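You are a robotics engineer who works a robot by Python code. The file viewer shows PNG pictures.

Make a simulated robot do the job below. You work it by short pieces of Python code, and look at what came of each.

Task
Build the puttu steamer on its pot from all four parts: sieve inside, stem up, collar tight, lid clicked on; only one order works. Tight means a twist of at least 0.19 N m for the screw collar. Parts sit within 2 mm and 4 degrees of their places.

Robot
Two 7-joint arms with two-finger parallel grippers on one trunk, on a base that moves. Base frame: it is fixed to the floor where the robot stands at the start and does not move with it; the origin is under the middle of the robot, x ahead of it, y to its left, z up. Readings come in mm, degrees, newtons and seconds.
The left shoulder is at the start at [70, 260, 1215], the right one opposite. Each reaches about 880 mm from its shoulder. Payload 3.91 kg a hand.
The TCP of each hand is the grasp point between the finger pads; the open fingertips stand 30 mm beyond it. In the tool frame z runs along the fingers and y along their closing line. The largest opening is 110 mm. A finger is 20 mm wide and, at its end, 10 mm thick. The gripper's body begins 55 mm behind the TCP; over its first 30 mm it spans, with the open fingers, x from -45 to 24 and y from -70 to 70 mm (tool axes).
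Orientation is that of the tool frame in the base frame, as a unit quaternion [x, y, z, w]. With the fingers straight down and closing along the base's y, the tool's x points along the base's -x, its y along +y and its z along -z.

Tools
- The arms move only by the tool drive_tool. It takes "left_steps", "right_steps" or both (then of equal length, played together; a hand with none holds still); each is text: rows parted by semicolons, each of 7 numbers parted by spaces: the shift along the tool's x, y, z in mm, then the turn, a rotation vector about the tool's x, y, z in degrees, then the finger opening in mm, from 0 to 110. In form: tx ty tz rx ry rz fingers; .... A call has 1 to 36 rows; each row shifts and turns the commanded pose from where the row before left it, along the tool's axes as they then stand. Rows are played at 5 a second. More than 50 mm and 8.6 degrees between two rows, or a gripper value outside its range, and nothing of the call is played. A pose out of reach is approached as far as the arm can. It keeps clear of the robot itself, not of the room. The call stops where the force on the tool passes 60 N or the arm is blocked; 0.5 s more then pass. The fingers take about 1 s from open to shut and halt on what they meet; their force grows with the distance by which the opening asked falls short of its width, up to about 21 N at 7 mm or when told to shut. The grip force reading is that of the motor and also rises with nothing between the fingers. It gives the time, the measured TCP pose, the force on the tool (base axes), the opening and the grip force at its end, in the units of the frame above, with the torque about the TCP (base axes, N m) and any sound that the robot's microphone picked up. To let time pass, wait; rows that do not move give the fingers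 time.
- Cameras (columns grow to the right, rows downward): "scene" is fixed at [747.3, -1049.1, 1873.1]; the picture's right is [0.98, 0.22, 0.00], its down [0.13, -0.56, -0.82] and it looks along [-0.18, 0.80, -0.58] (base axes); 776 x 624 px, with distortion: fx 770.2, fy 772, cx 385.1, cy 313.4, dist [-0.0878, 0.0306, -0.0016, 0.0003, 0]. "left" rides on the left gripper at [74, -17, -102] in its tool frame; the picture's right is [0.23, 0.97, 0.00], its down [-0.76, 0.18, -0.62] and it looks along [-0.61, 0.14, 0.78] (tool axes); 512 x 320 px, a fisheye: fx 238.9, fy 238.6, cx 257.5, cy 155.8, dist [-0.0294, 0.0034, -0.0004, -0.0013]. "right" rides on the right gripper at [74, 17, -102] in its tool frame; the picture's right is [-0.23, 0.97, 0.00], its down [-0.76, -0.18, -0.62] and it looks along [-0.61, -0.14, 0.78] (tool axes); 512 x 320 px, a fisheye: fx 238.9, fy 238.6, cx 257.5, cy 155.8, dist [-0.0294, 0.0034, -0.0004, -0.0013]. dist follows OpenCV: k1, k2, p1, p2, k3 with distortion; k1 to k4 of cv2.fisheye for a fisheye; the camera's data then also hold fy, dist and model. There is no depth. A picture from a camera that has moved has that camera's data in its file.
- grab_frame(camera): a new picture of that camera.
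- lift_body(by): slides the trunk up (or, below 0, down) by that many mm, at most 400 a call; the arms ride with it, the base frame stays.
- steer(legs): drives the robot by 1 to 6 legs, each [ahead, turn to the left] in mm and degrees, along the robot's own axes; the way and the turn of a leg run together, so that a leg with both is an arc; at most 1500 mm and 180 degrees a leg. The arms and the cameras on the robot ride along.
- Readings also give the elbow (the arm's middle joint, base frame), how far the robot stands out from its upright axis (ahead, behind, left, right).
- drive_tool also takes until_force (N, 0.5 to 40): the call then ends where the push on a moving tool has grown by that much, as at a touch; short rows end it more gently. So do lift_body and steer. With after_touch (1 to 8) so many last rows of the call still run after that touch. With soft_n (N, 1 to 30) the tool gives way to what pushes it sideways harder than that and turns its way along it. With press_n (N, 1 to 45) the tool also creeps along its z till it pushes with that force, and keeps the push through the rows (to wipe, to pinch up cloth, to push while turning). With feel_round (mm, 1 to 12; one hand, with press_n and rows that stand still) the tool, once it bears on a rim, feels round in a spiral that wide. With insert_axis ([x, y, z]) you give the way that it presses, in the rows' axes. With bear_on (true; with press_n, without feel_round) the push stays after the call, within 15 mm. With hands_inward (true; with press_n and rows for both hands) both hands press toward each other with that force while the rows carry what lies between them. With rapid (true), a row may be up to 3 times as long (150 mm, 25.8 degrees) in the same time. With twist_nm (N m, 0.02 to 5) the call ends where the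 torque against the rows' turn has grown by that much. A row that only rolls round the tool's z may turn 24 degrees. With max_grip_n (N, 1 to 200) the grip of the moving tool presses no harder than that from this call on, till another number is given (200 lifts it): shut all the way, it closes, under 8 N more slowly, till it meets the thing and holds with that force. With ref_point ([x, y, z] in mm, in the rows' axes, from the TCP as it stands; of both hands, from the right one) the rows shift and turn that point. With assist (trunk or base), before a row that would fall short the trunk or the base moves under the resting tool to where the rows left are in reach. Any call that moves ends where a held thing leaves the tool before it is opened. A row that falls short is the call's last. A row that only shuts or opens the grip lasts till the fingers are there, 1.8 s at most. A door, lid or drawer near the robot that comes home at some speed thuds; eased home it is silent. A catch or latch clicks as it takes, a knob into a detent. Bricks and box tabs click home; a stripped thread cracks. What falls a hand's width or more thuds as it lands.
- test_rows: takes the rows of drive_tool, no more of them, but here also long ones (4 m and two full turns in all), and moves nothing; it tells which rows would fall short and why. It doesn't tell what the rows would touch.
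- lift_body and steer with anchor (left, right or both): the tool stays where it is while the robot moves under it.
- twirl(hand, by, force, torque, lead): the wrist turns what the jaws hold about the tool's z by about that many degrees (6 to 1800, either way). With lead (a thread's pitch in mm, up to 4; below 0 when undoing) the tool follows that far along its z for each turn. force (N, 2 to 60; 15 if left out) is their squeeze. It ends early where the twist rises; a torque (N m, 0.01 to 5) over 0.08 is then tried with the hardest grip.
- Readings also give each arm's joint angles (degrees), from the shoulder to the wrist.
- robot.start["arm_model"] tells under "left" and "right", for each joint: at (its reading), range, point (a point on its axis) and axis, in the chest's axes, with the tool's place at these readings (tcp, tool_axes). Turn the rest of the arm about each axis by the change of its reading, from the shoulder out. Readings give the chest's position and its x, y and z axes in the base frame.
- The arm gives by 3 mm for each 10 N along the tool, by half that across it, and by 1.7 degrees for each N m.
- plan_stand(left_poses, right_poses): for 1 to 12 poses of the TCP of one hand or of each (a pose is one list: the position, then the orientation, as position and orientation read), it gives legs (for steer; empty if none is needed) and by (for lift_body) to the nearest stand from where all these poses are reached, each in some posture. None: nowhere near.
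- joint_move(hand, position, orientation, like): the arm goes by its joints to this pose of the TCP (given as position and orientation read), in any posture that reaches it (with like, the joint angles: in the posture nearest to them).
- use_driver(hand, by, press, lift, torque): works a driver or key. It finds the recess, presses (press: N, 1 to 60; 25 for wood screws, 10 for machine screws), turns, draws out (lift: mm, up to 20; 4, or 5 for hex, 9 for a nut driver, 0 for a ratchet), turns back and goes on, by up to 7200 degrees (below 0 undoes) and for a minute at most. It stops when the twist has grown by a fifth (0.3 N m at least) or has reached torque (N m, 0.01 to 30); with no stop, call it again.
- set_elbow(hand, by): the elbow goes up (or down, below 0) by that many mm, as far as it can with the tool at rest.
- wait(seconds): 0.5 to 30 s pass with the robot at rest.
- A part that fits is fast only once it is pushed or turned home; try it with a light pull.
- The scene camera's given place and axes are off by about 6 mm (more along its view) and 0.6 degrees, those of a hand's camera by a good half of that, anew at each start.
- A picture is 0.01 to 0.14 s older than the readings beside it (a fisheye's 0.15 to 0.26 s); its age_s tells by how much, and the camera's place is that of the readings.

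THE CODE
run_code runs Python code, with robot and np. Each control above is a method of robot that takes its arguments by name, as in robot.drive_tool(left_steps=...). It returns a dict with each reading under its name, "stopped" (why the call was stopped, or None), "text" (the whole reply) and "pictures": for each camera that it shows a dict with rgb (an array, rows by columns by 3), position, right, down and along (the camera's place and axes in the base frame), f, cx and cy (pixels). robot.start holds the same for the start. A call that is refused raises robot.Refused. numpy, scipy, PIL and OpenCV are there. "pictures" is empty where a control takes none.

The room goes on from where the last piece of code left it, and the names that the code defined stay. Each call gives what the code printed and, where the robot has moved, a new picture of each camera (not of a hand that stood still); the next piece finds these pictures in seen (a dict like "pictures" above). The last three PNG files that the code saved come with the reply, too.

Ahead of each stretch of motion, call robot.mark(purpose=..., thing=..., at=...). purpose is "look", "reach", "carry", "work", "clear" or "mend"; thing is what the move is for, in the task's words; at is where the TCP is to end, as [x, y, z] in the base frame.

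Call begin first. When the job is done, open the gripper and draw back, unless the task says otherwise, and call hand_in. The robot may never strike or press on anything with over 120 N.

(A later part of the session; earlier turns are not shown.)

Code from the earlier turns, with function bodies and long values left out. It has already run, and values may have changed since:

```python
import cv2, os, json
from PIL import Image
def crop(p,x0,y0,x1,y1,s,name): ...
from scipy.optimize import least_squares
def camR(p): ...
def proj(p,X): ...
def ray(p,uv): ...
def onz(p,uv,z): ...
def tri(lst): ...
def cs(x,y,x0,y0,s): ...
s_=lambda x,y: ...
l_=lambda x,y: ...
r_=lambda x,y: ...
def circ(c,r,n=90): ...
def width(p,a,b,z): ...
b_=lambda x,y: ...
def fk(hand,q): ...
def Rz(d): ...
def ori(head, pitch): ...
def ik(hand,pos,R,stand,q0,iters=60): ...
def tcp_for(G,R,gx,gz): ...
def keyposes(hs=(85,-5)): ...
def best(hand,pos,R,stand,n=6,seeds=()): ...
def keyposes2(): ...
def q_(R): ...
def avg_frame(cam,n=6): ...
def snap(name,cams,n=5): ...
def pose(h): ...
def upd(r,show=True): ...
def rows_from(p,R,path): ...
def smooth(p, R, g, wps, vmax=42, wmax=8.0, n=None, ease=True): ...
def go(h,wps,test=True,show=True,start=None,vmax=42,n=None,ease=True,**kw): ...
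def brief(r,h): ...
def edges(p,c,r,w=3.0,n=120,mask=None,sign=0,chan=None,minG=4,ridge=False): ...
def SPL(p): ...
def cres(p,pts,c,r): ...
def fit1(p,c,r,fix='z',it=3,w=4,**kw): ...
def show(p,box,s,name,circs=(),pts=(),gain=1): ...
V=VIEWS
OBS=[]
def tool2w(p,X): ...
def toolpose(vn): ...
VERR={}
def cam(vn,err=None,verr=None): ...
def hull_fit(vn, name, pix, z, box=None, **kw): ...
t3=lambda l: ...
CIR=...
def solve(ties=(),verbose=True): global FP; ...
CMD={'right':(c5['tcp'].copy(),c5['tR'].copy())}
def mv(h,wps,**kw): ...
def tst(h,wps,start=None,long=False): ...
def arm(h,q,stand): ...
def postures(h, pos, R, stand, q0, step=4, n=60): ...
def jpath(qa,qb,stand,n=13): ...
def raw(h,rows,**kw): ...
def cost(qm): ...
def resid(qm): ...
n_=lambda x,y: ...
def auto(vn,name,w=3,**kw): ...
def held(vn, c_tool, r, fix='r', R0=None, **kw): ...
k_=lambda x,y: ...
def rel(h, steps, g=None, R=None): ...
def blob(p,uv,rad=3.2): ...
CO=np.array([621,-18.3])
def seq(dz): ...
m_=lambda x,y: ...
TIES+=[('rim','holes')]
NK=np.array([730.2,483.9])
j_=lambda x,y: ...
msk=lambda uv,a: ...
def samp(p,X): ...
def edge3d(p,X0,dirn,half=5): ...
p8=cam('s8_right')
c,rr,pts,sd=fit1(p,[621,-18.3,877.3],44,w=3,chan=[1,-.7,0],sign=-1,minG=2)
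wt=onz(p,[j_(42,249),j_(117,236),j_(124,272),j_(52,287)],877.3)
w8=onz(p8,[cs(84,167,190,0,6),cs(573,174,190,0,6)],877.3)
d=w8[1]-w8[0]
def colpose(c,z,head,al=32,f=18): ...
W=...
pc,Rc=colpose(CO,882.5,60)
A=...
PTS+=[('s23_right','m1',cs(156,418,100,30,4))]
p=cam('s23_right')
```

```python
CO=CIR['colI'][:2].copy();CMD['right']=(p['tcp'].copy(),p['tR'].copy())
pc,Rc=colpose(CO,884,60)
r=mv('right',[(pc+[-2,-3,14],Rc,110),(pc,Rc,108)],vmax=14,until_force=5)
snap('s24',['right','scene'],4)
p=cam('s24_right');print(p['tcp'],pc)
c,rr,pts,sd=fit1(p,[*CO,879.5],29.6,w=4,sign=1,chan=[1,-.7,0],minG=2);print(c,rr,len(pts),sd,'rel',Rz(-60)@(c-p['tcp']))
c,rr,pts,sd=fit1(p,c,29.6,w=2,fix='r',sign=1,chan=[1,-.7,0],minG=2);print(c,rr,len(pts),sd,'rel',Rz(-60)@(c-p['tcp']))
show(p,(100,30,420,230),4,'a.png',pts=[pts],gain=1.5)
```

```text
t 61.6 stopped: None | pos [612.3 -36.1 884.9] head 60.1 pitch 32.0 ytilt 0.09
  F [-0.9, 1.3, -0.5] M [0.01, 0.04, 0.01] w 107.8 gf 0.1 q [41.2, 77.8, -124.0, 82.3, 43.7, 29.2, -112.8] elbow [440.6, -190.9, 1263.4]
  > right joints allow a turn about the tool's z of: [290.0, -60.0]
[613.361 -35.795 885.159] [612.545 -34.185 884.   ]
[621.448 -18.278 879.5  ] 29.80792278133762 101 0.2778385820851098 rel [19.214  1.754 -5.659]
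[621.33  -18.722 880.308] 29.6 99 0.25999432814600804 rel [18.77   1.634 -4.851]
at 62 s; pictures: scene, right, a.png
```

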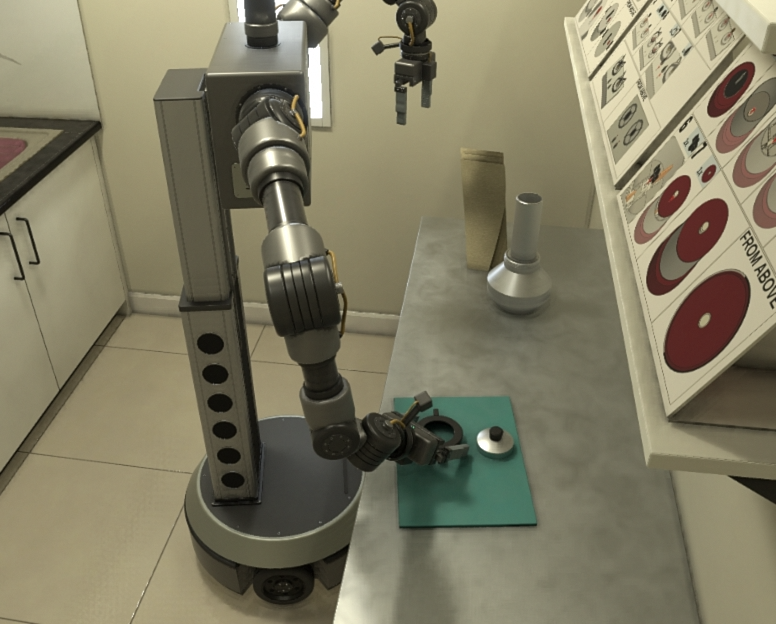

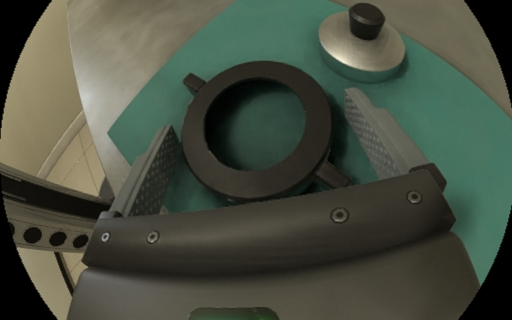

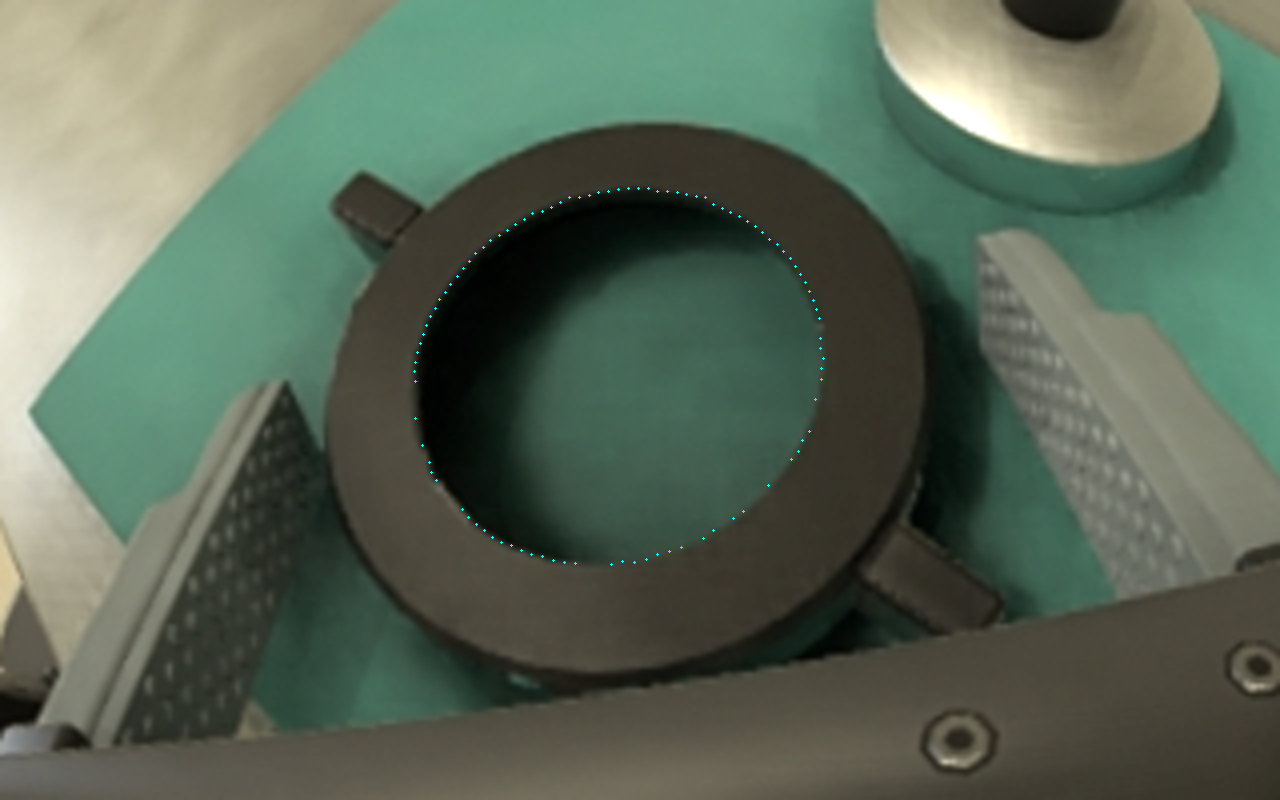

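```python
d=Rz(60)@np.array([1.0,1.6,-1.0])
r=raw('right',rel('right',[(*d,101)])+'; 0 0 0 0 0 0 0')
snap('s25',['right','scene'],4)
p=cam('s25_right');print(p['tcp'])
c,rr,pts,sd=fit1(p,[*CO,879.5],29.6,w=4,sign=1,chan=[1,-.7,0],minG=2);print(c,rr,len(pts),sd,'rel',Rz(-60)@(c-p['tcp']))
c,rr,pts,sd=fit1(p,c,29.6,w=2,fix='r',sign=1,chan=[1,-.7,0],minG=2);print(c,rr,len(pts),sd,'rel',Rz(-60)@(c-p['tcp']))
CC=(c-p['tcp'])@p['tR'];CUP=p['tR'].T@[0,0,1];print(CC,CUP)
show(p,(100,30,420,230),4,'a.png',pts=[pts],gain=1.5)
```

```text
t 62.7 stopped: None | pos [611.9 -35.6 884.6] head 60.1 pitch 32.0 ytilt -0.05
  F [-1.1, -0.2, -0.5] M [0.02, -0.06, 0.02] w 91.3 gf 20.9 q [41.2, 77.7, -124.0, 82.5, 43.7, 29.1, -113.0] elbow [440.6, -190.9, 1263.4]
  > right joints allow a turn about the tool's z of: [290.0, -60.0]
[612.722 -34.909 884.314]
[622.074 -18.831 879.5  ] 29.729280193273464 101 0.2603360632373169 rel [18.6   -0.06  -4.814]
[621.994 -19.101 879.998] 29.6 101 0.2620374757746181 rel [18.326 -0.126 -4.316]
[ 6.048  0.18  17.829] [ 0.848 -0.002 -0.53 ]
at 63 s; pictures: scene, right, a.png
```

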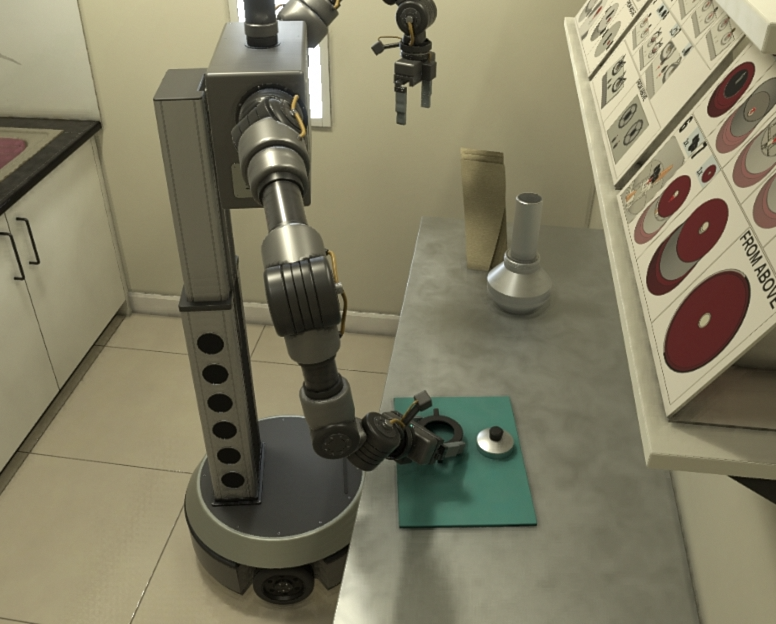

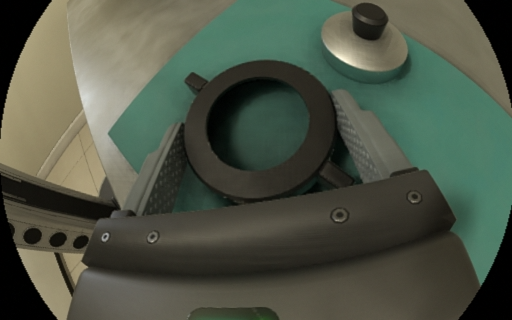

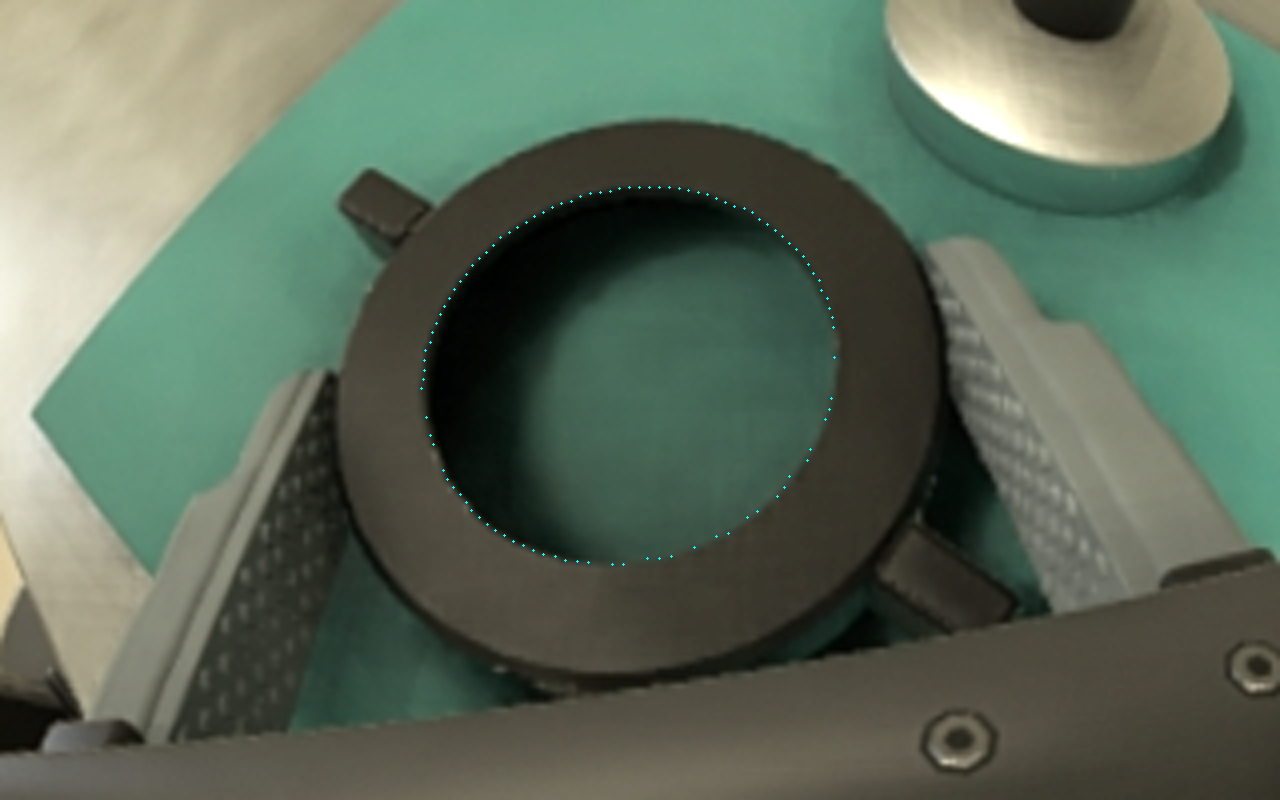

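```python
CMD['right']=(p['tcp'].copy(),p['tR'].copy());NK=np.array([730.4,484.0])
H0=92
robot.mark(purpose='carry',thing='collar',at=colpose(NK,992,H0,f=18.4)[0].round(1).tolist())
wp=[(*colpose([622,-12],935,61),0),(*colpose([670,180],1075,76),0),(*colpose([722,400],1160,89),0),(*colpose(NK,1162,H0,f=18.4),0)]
r=mv('right',wp)
snap('s26',['right','scene'],4)
p=cam('s26_right');print(p['tcp'])
show(p,(130,30,400,230),5,'a.png',circs=[([*NK,1118],27.1)],gain=1.3)
```

```text
t 66.7 stopped: None | pos [ 728.   467.2 1160.5] head 92.0 pitch 32.3 ytilt 0.15
  F [-0.3, 0.0, -1.7] M [-0.02, 0.04, 0.0] w 91.3 gf 20.9 q [85.2, 39.0, -92.5, 99.2, -29.1, 10.2, -102.3] elbow [641.0, 24.2, 1327.2]
  > right joints allow a turn about the tool's z of: [290.0, -80.0]
[ 728.971  468.376 1161.51 ]
at 67 s; pictures: scene, right, a.png
```

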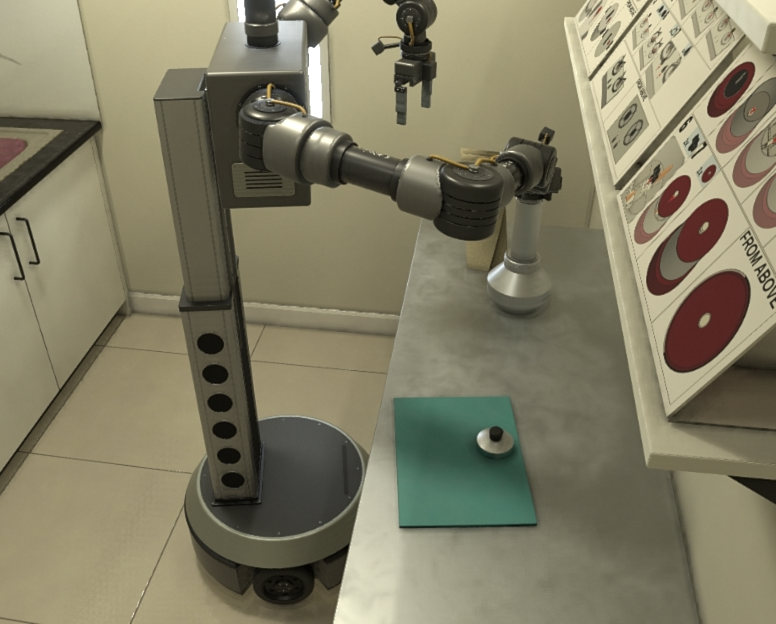

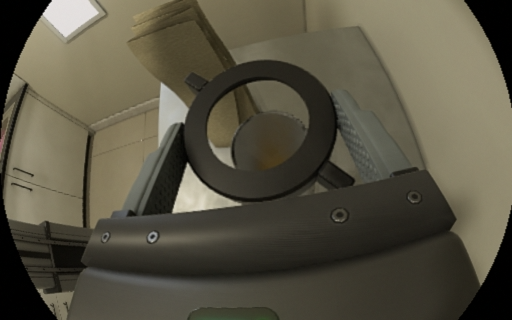

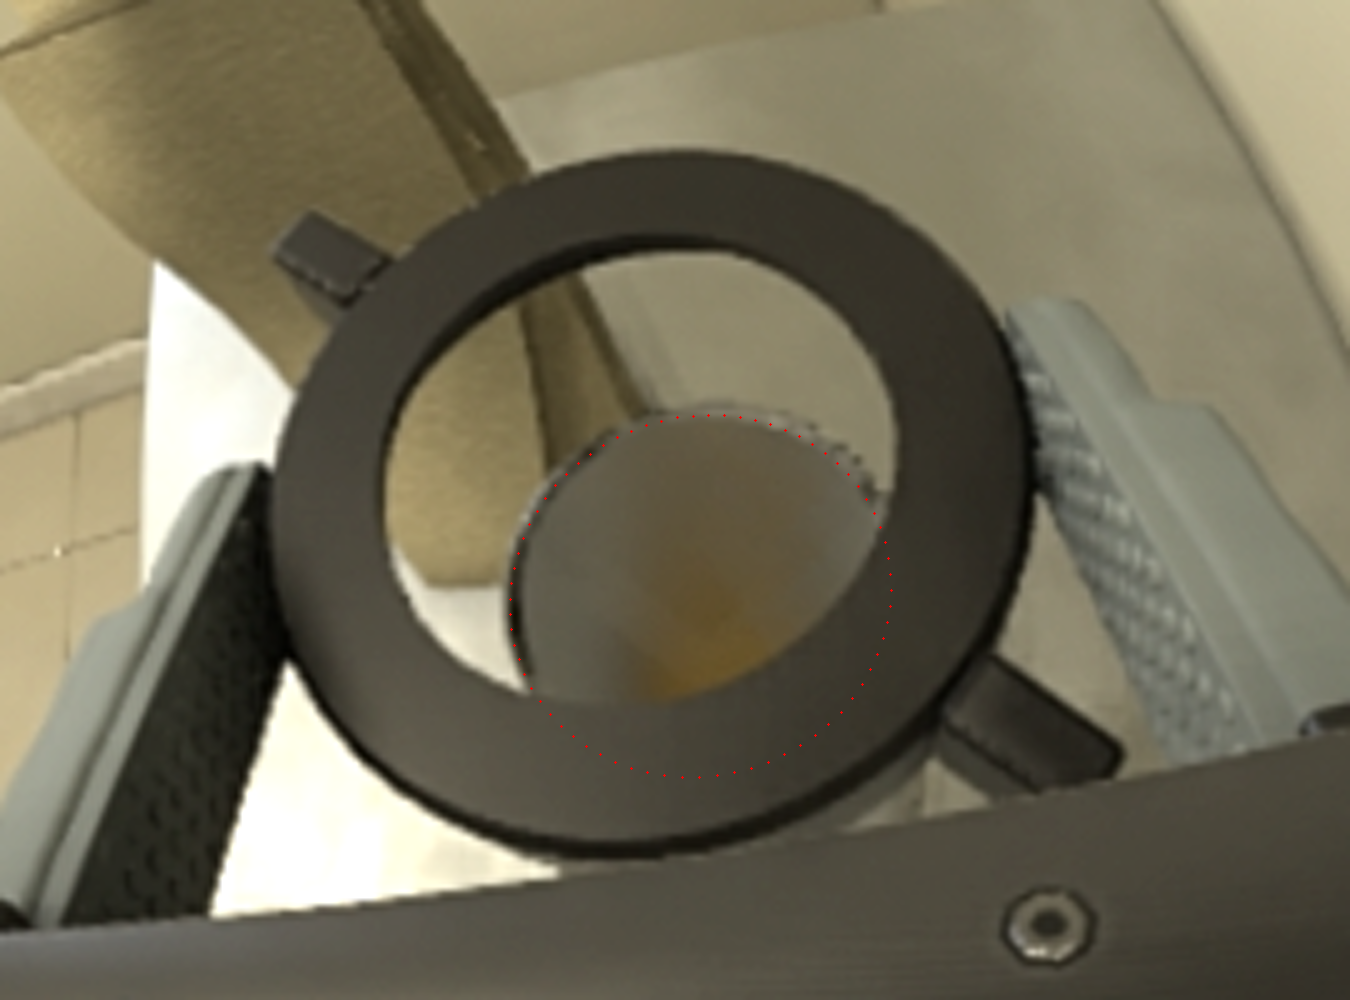

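```python
CMD['right']=(p['tcp'].copy(),p['tR'].copy())
tg,Rt=colpose([730.7,484.4],1131,H0,f=18.4)
r=mv('right',[(tg+[0,0,14],Rt,0),(tg,Rt,0)],vmax=12,until_force=3)
snap('s27',['right','scene','left'],5)
p=cam('s27_right');print(p['tcp'],tg)
cc=tool2w(p,CC)[0];print('collar',cc)
show(p,(190,55,340,190),8,'a.png',circs=[([*NK,1118],27.1),(cc,29.6)],gain=1.3)
```

```text
t 68.5 stopped: None | pos [ 731.9  466.  1128.8] head 92.0 pitch 31.8 ytilt 0.02
  F [0.1, 0.0, -0.9] M [-0.02, -0.03, 0.0] w 91.3 gf 20.8 q [81.7, 38.6, -94.3, 97.0, -25.8, 10.4, -105.9] elbow [639.1, 25.8, 1311.2]
  > right joints allow a turn about the tool's z of: [300.0, -70.0]
[ 732.091  466.641 1129.108] [ 731.342  466.011 1131.   ]
collar [ 731.613  484.973 1124.842]
at 68 s; pictures: scene, right, a.png
```

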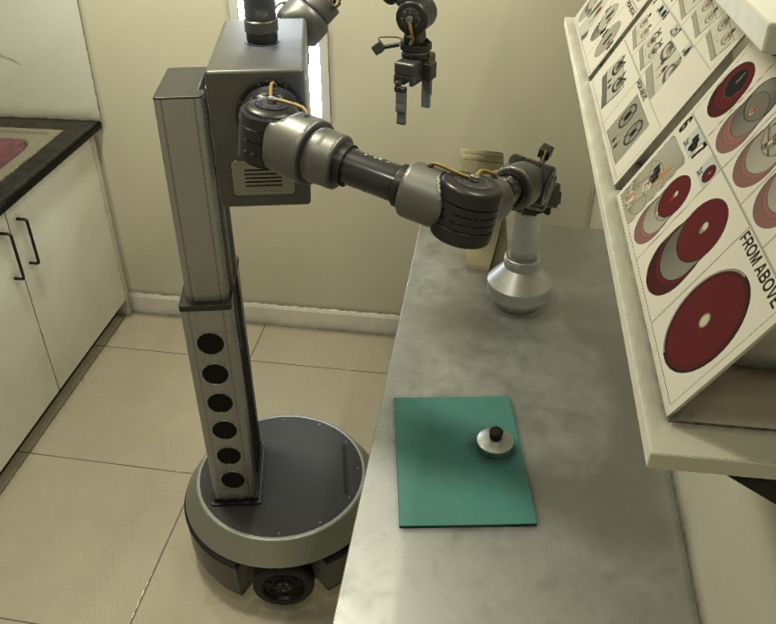

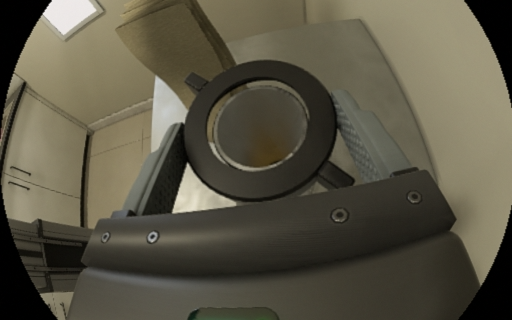

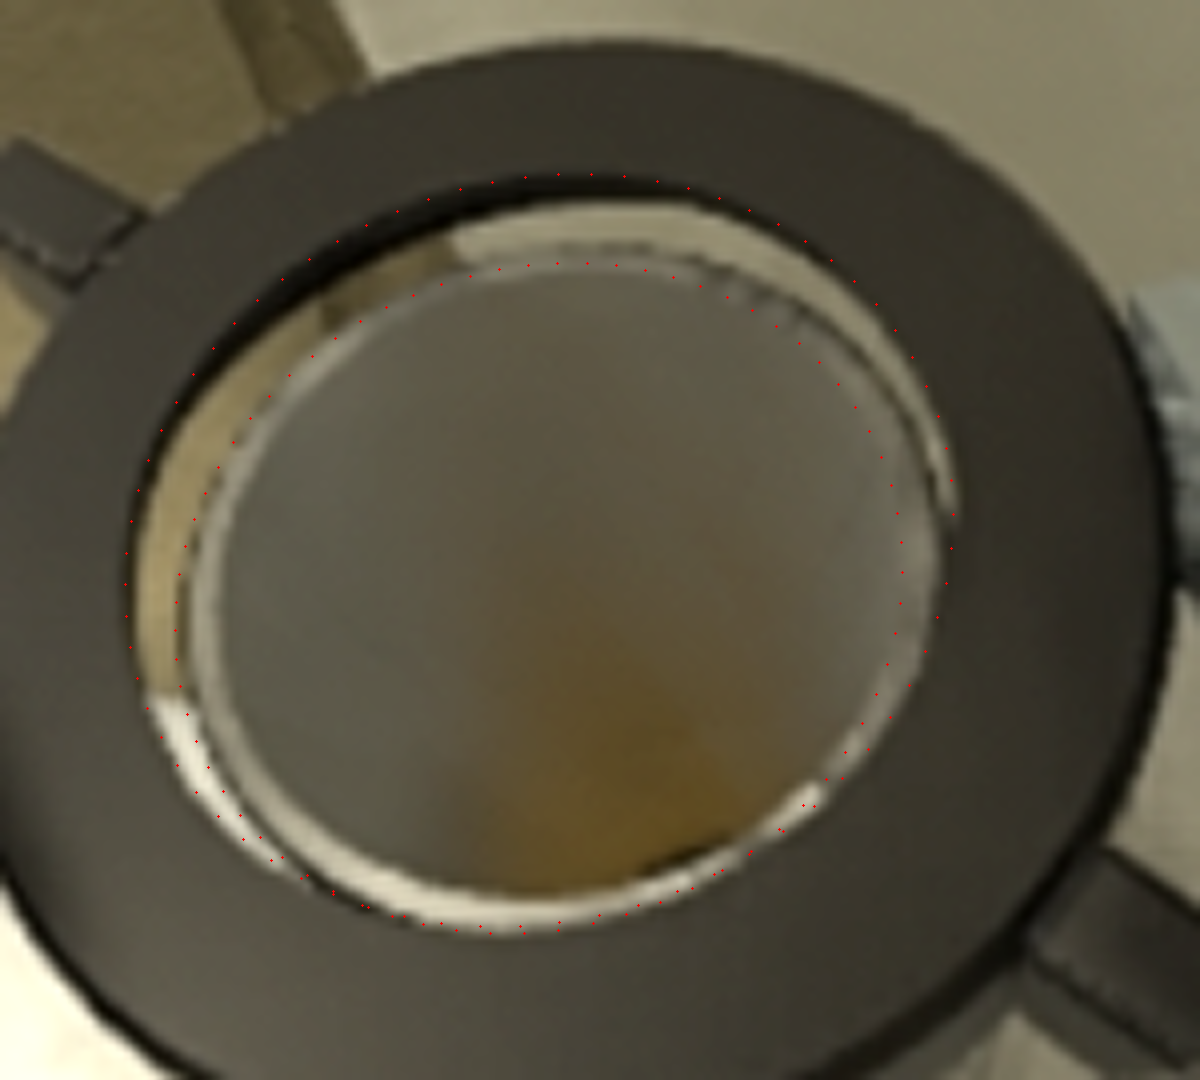

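```python
g_=lambda x,y:cs(x,y,190,55,8)
ridge=np.array([g_(*q) for q in [(205,600),(222,495),(310,370),(480,268),(600,262),(740,300),(905,480),(917,570),(885,700),(812,797),(650,890),(520,912),(370,880),(255,780)]])
for z in(1116.5,1118,1119.5):
    o=least_squares(lambda v:cres(p,ridge,[v[0],v[1],z],v[2]),[731,484,27]);print(z,o.x,np.std(o.fun),'off',o.x[:2]-cc[:2])
outer=np.array([g_(*q) for q in [(176,620),(200,490),(280,370),(470,250),(600,241),(750,285),(880,390),(938,520),(200,740),(260,830)]])
for z in(1116.5,1118,1119.5):
    o=least_squares(lambda v:cres(p,outer,[v[0],v[1],z],v[2]),[731,484,27]);print(z,o.x,np.std(o.fun),'off',o.x[:2]-cc[:2])
hole=np.array([g_(*q) for q in [(124,590),(590,171),(958,500),(500,938),(300,880),(780,840),(210,350),(830,255)]])
o=least_squares(lambda v:cres(p,hole,[v[0],v[1],cc[2]],v[2]),[731,484,27]);print('hole',o.x,np.std(o.fun))
```

```text
1116.5 [731.797 485.373  26.842] 0.4296820866794066 off [0.184 0.401]
1118 [732.017 484.597  26.516] 0.4296820632183437 off [ 0.404 -0.376]
1119.5 [732.237 483.82   26.19 ] 0.429682039211441 off [ 0.624 -1.152]
1116.5 [731.385 485.528  28.627] 0.5130555009576893 off [-0.228  0.556]
1118 [731.61  484.75   28.279] 0.5130554575304201 off [-0.003 -0.223]
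1119.5 [731.835 483.972  27.932] 0.5130554129620225 off [ 0.222 -1.001]
hole [731.758 484.809  29.874] 0.2884612422411878
at 68 s; pictures: none, as the robot has not moved
```

```python
CMD['right']=(p['tcp'].copy(),p['tR'].copy())
steps=[(0,0,-3)]*5+[(-0.03,-0.03,-5)]*21+[(0,0,-2)]
r=raw('right',rel('right',steps),until_force=4)
snap('s28',['right','scene','left'],5)
p=cam('s28_right');print(p['tcp'])
cc=tool2w(p,CC)[0];print('collar',cc)
show(p,(130,0,400,230),4,'a.png',circs=[(cc,29.6)],gain=1.3)
show(cam('s28_scene'),(470,180,580,320),7,'b.png',gain=1.3)
show(cam('s28_left'),(170,110,290,200),9,'c.png',gain=1.3)
```

```text
t 74.4 stopped: None | pos [ 732.8  464.8 1007.6] head 92.0 pitch 31.8 ytilt 0.02
  F [1.1, 0.1, -0.4] M [0.0, 0.0, 0.02] w 91.3 gf 20.5 q [69.6, 34.6, -97.5, 85.8, -17.9, 12.6, -117.3] elbow [629.3, 46.8, 1241.2]
  > right joints allow a turn about the tool's z of: [320.0, -80.0]
[ 733.279  464.74  1008.03 ]
collar [ 732.806  483.075 1003.778]
at 74 s; pictures: scene, right, a.png, b.png, c.png
```

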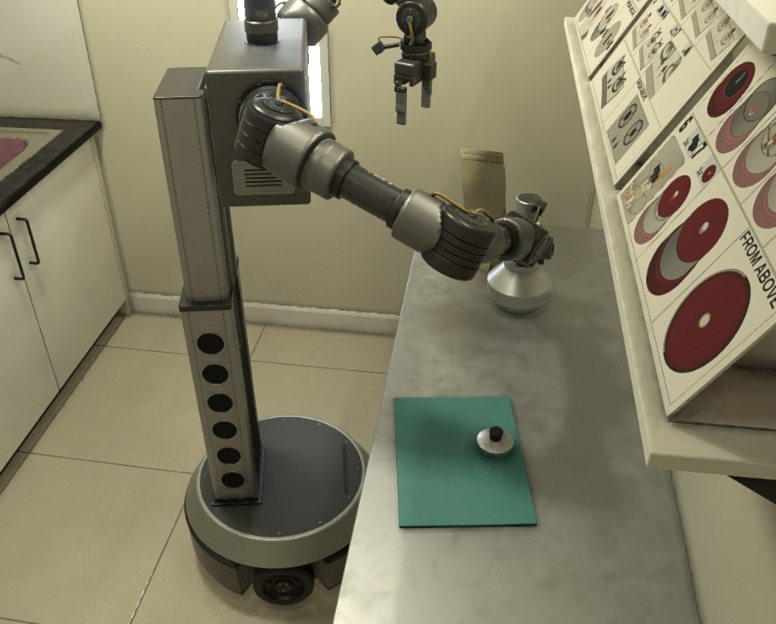

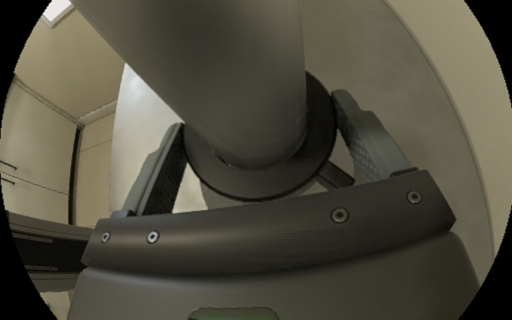

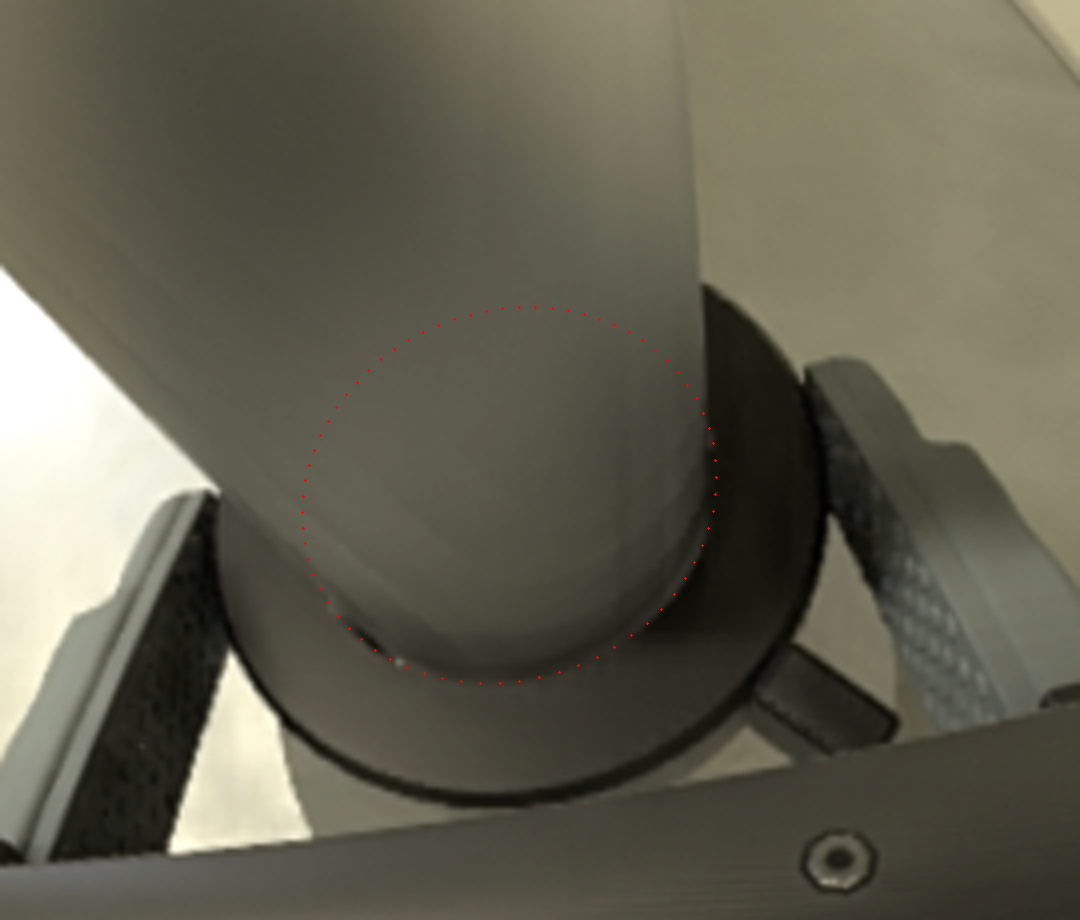

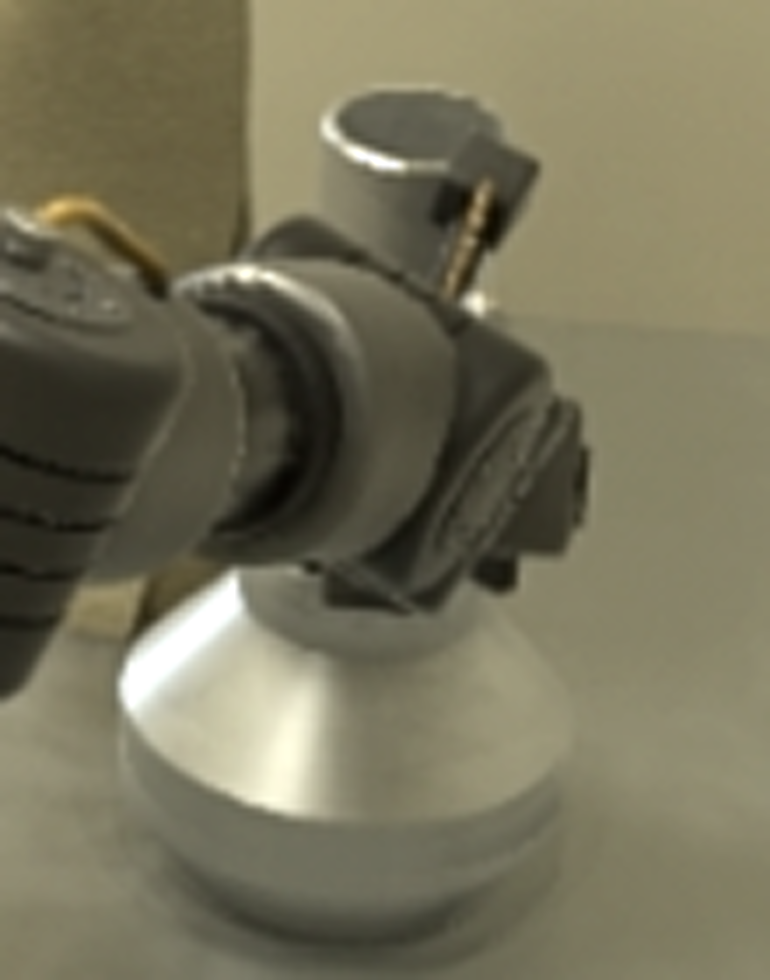

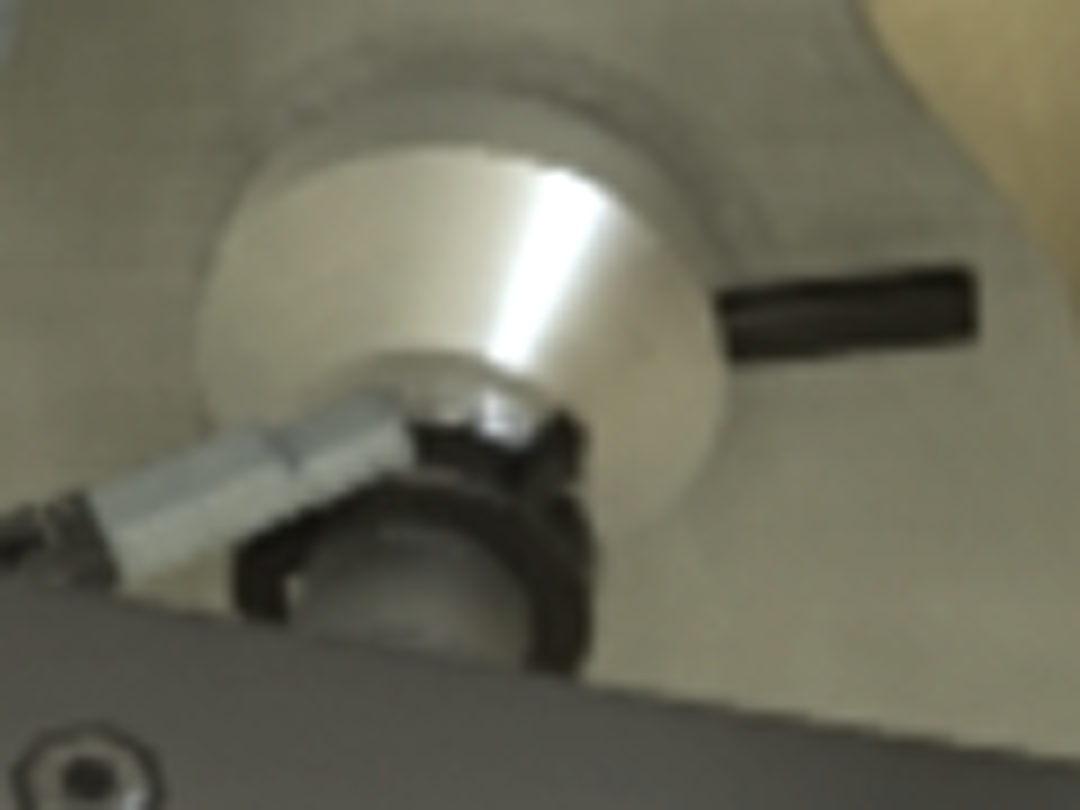

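```python
def tube_axis(p,guess,r=29.0,zs=np.arange(1015,1075,4.),hw=4):
    # azimuths of the two silhouette lines of an upright cylinder
    d=np.array(guess[:2])-p['position'][:2];D=np.linalg.norm(d);az=np.arctan2(d[1],d[0]);ha=np.arcsin(r/D);out=[]
    for sg in(1,-1):
        a0=az+sg*ha;L=np.sqrt(D*D-r*r);res=[]
        for z in zs:
            X0=np.r_[p['position'][:2]+L*np.array([np.cos(a0),np.sin(a0)]),z];n=np.array([-np.sin(a0),np.cos(a0),0])
            uv=proj(p,X0)[0]
            if not(8<uv[1]<300):continue
            s,g=edge3d(p,X0,n,hw)
            if abs(g)>4:res.append((z,a0+np.arctan2(s,L)))
        res=np.array(res);out.append(np.median(res[:,1]));print(sg,np.degrees(res[:,1]).round(1))
    az=np.mean(out);ha=(out[0]-out[1])/2
    return [(rr,(p['position'][:2]+rr/np.sin(ha)*np.array([np.cos(az),np.sin(az)])).round(2)) for rr in(28.5,29,29.5)]
print(tube_axis(p,cc),cc)
```

```text
1 [129.7 130.2 130.2 130.  130.4 130.3 135.4 133.4 131.3 131.3 131.2 131.3 131.3 131.2 131.3]
-1 [79.9 80.7 80.7 80.6 80.7 80.7 80.7 80.7 80.9 80.8 80.9 80.9 80.9 80.9 80.9]
[(28.5, array([732.78, 483.56])), (29, array([732.46, 484.69])), (29.5, array([732.14, 485.81]))] [ 732.806  483.075 1003.778]
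at 74 s; pictures: none, as the robot has not moved
```

```python
r=raw('right',rel('right',[(-0.2,0.7,-2)]+[(0,0,-2)]*11),until_force=5)
snap('s29',['right','left'],4)
p=cam('s29_right');print(p['tcp'])
cc=tool2w(p,CC)[0];print('collar',cc);print(tube_axis(p,cc,zs=np.arange(1030,1070,4.)))
show(p,(130,0,400,230),4,'a.png',circs=[(cc,29.6),(cc,44)],gain=1.5)
show(cam('s29_left'),(170,110,290,200),9,'c.png',gain=1.3)
```

```text
t 76.6 stopped: stopped in row 8 (right hand): the force on the tool changed by as much as was asked; the commanded pose now lies on the row's line, as far along as the tool got | pos [732.  465.1 994.3] head 92.0 pitch 31.8 ytilt 0.02
  F [-0.7, -0.1, 1.2] M [0.01, 0.04, 0.02] w 91.2 gf 20.5 q [68.2, 33.8, -97.8, 84.0, -17.0, 13.1, -118.3] elbow [625.9, 52.4, 1231.3]
  > right joints allow a turn about the tool's z of: [330.0, -80.0]
  > stopped in row 8 (right hand): the force on the tool changed by as much as was asked; the commanded pose now lies on the row's line, as far along as the tool got
[731.782 466.002 994.322]
collar [731.323 484.334 990.056]
1 [132.8 132.3 132.5 132.5 132.5 132.4 132.5 132.5 132.5 132.4]
-1 [79.7 80.4 80.3 80.3 80.4 80.1 80.2 80.2 80.3]
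[(28.5, array([731.39, 482.93])), (29, array([731.07, 484.02])), (29.5, array([730.75, 485.11]))]
at 77 s; pictures: scene, right, a.png, c.png
```

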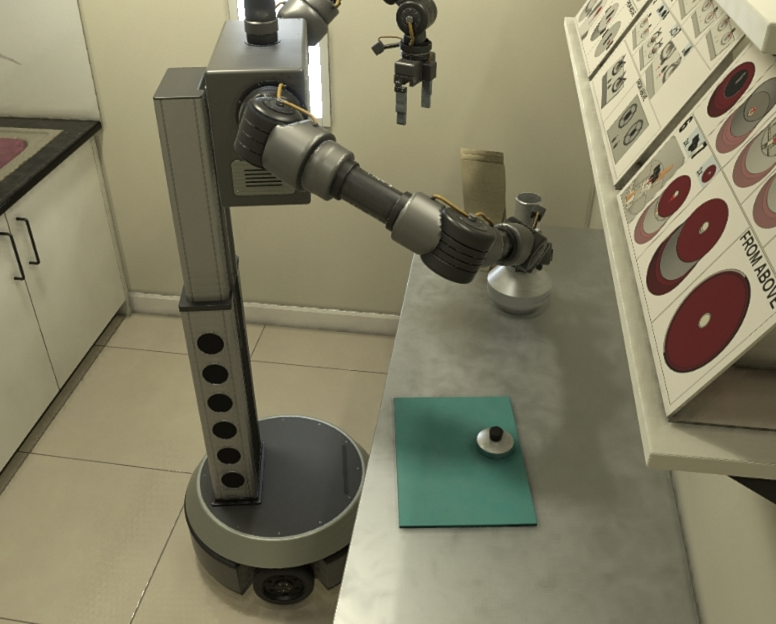

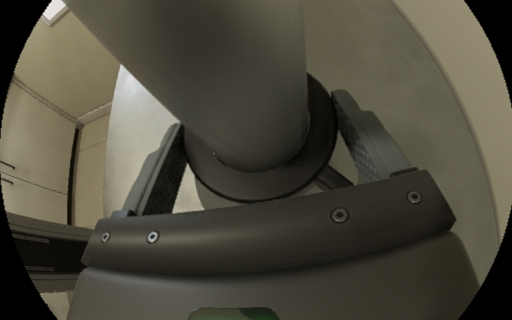

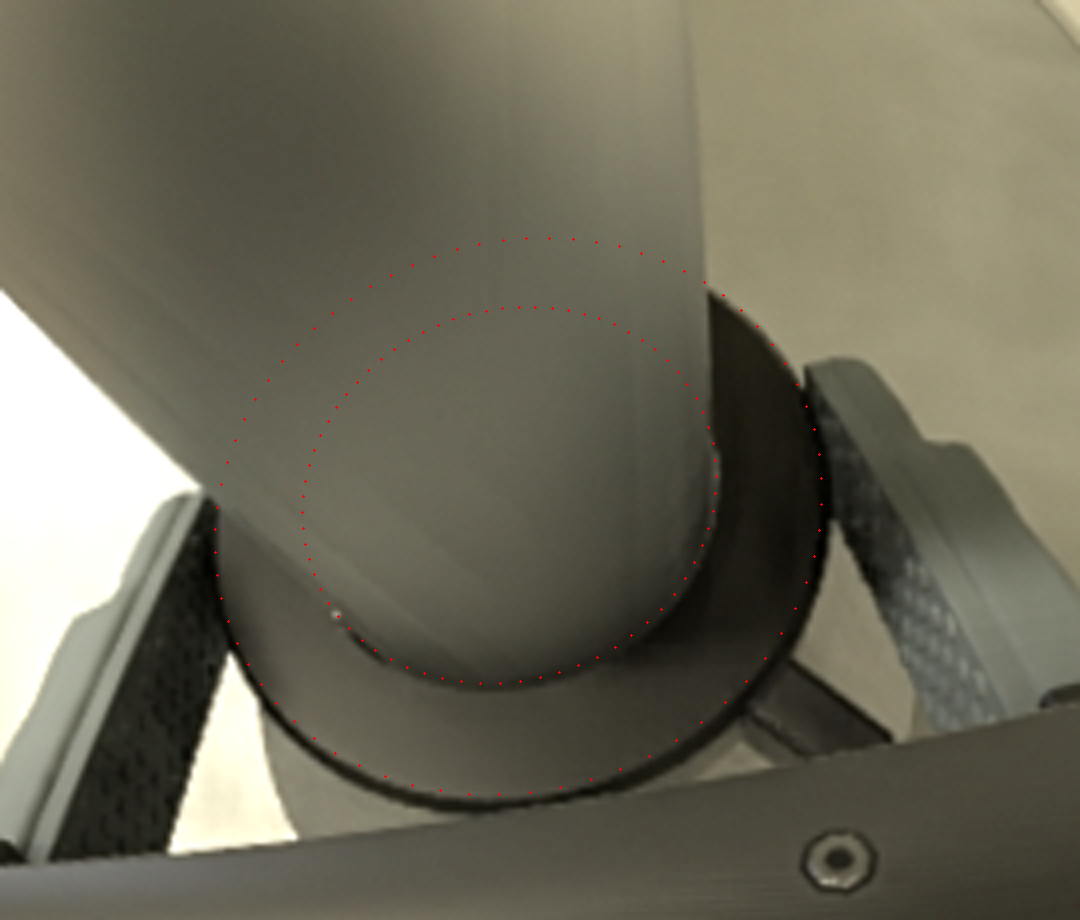

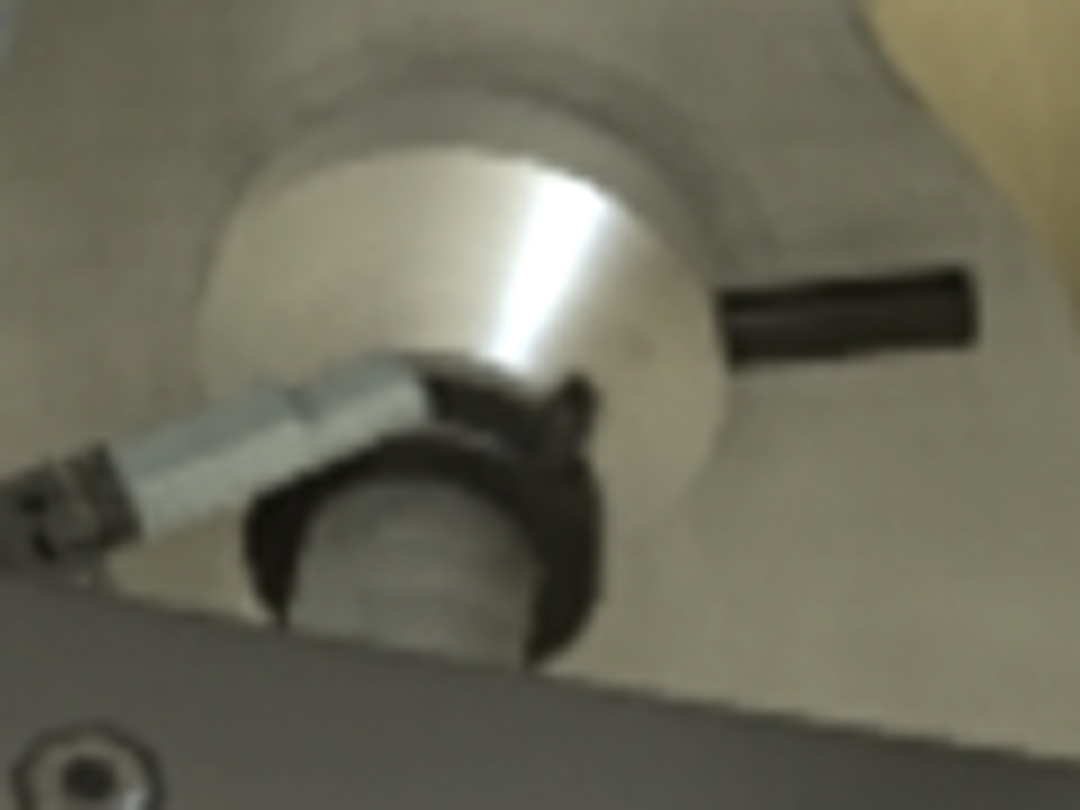

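```python
a=cam('s28_right');b=cam('s29_right')
ims=[]
for q in(cam('s27_right'),a,b):
    im=cv2.resize(np.clip(q['rgb'][60:210,175:365]*2.0,0,255).astype(np.uint8),None,fx=3.4,fy=3.4,interpolation=cv2.INTER_CUBIC);ims.append(im)
ov=np.dstack([ims[1].mean(2),ims[2].mean(2),ims[2].mean(2)]).astype(np.uint8)
Image.fromarray(np.vstack([np.hstack(ims[:2]),np.hstack([ims[2],ov])])).save('a.png')
def dif(v1,v2,box,s,name):
    x0,y0,x1,y1=box;f=lambda v:cv2.resize(np.clip(V[v]['rgb'][y0:y1,x0:x1].mean(2)*1.5,0,255).astype(np.uint8),None,fx=s,fy=s,interpolation=cv2.INTER_CUBIC)
    Image.fromarray(np.dstack([f(v1),f(v2),f(v2)])).save(name)
dif('s23_left','s29_left',(170,100,330,200),7,'b.png')
def handle_ang(vn):
    p=cam(vn);im=p['rgb'].astype(float).mean(2);box=im[125:165,255:290];m=np.clip(np.median(box)*0.6-box,0,None);ys,xs=np.mgrid[125:165,255:290]
    uv=np.array([(m*xs).sum(),(m*ys).sum()])/m.sum();X=onz(p,uv,910)[0];return uv.round(2),round(np.degrees(np.arctan2(X[1]-484,X[0]-730.4)),2)
for vn in('s16_left','s20_left','s21_left','s23_left','s27_left','s28_left','s29_left'):print(vn,handle_ang(vn))
```

```text
s16_left (array([266.38, 143.96]), np.float64(97.89))
s20_left (array([266.25, 144.1 ]), np.float64(97.39))
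s21_left (array([266.41, 144.19]), np.float64(97.39))
s23_left (array([266.48, 143.96]), np.float64(98.05))
s27_left (array([266.4 , 144.15]), np.float64(97.68))
s28_left (array([266.46, 144.11]), np.float64(97.73))
s29_left (array([266.3 , 144.44]), np.float64(97.25))
at 77 s; pictures: a.png, b.png
```

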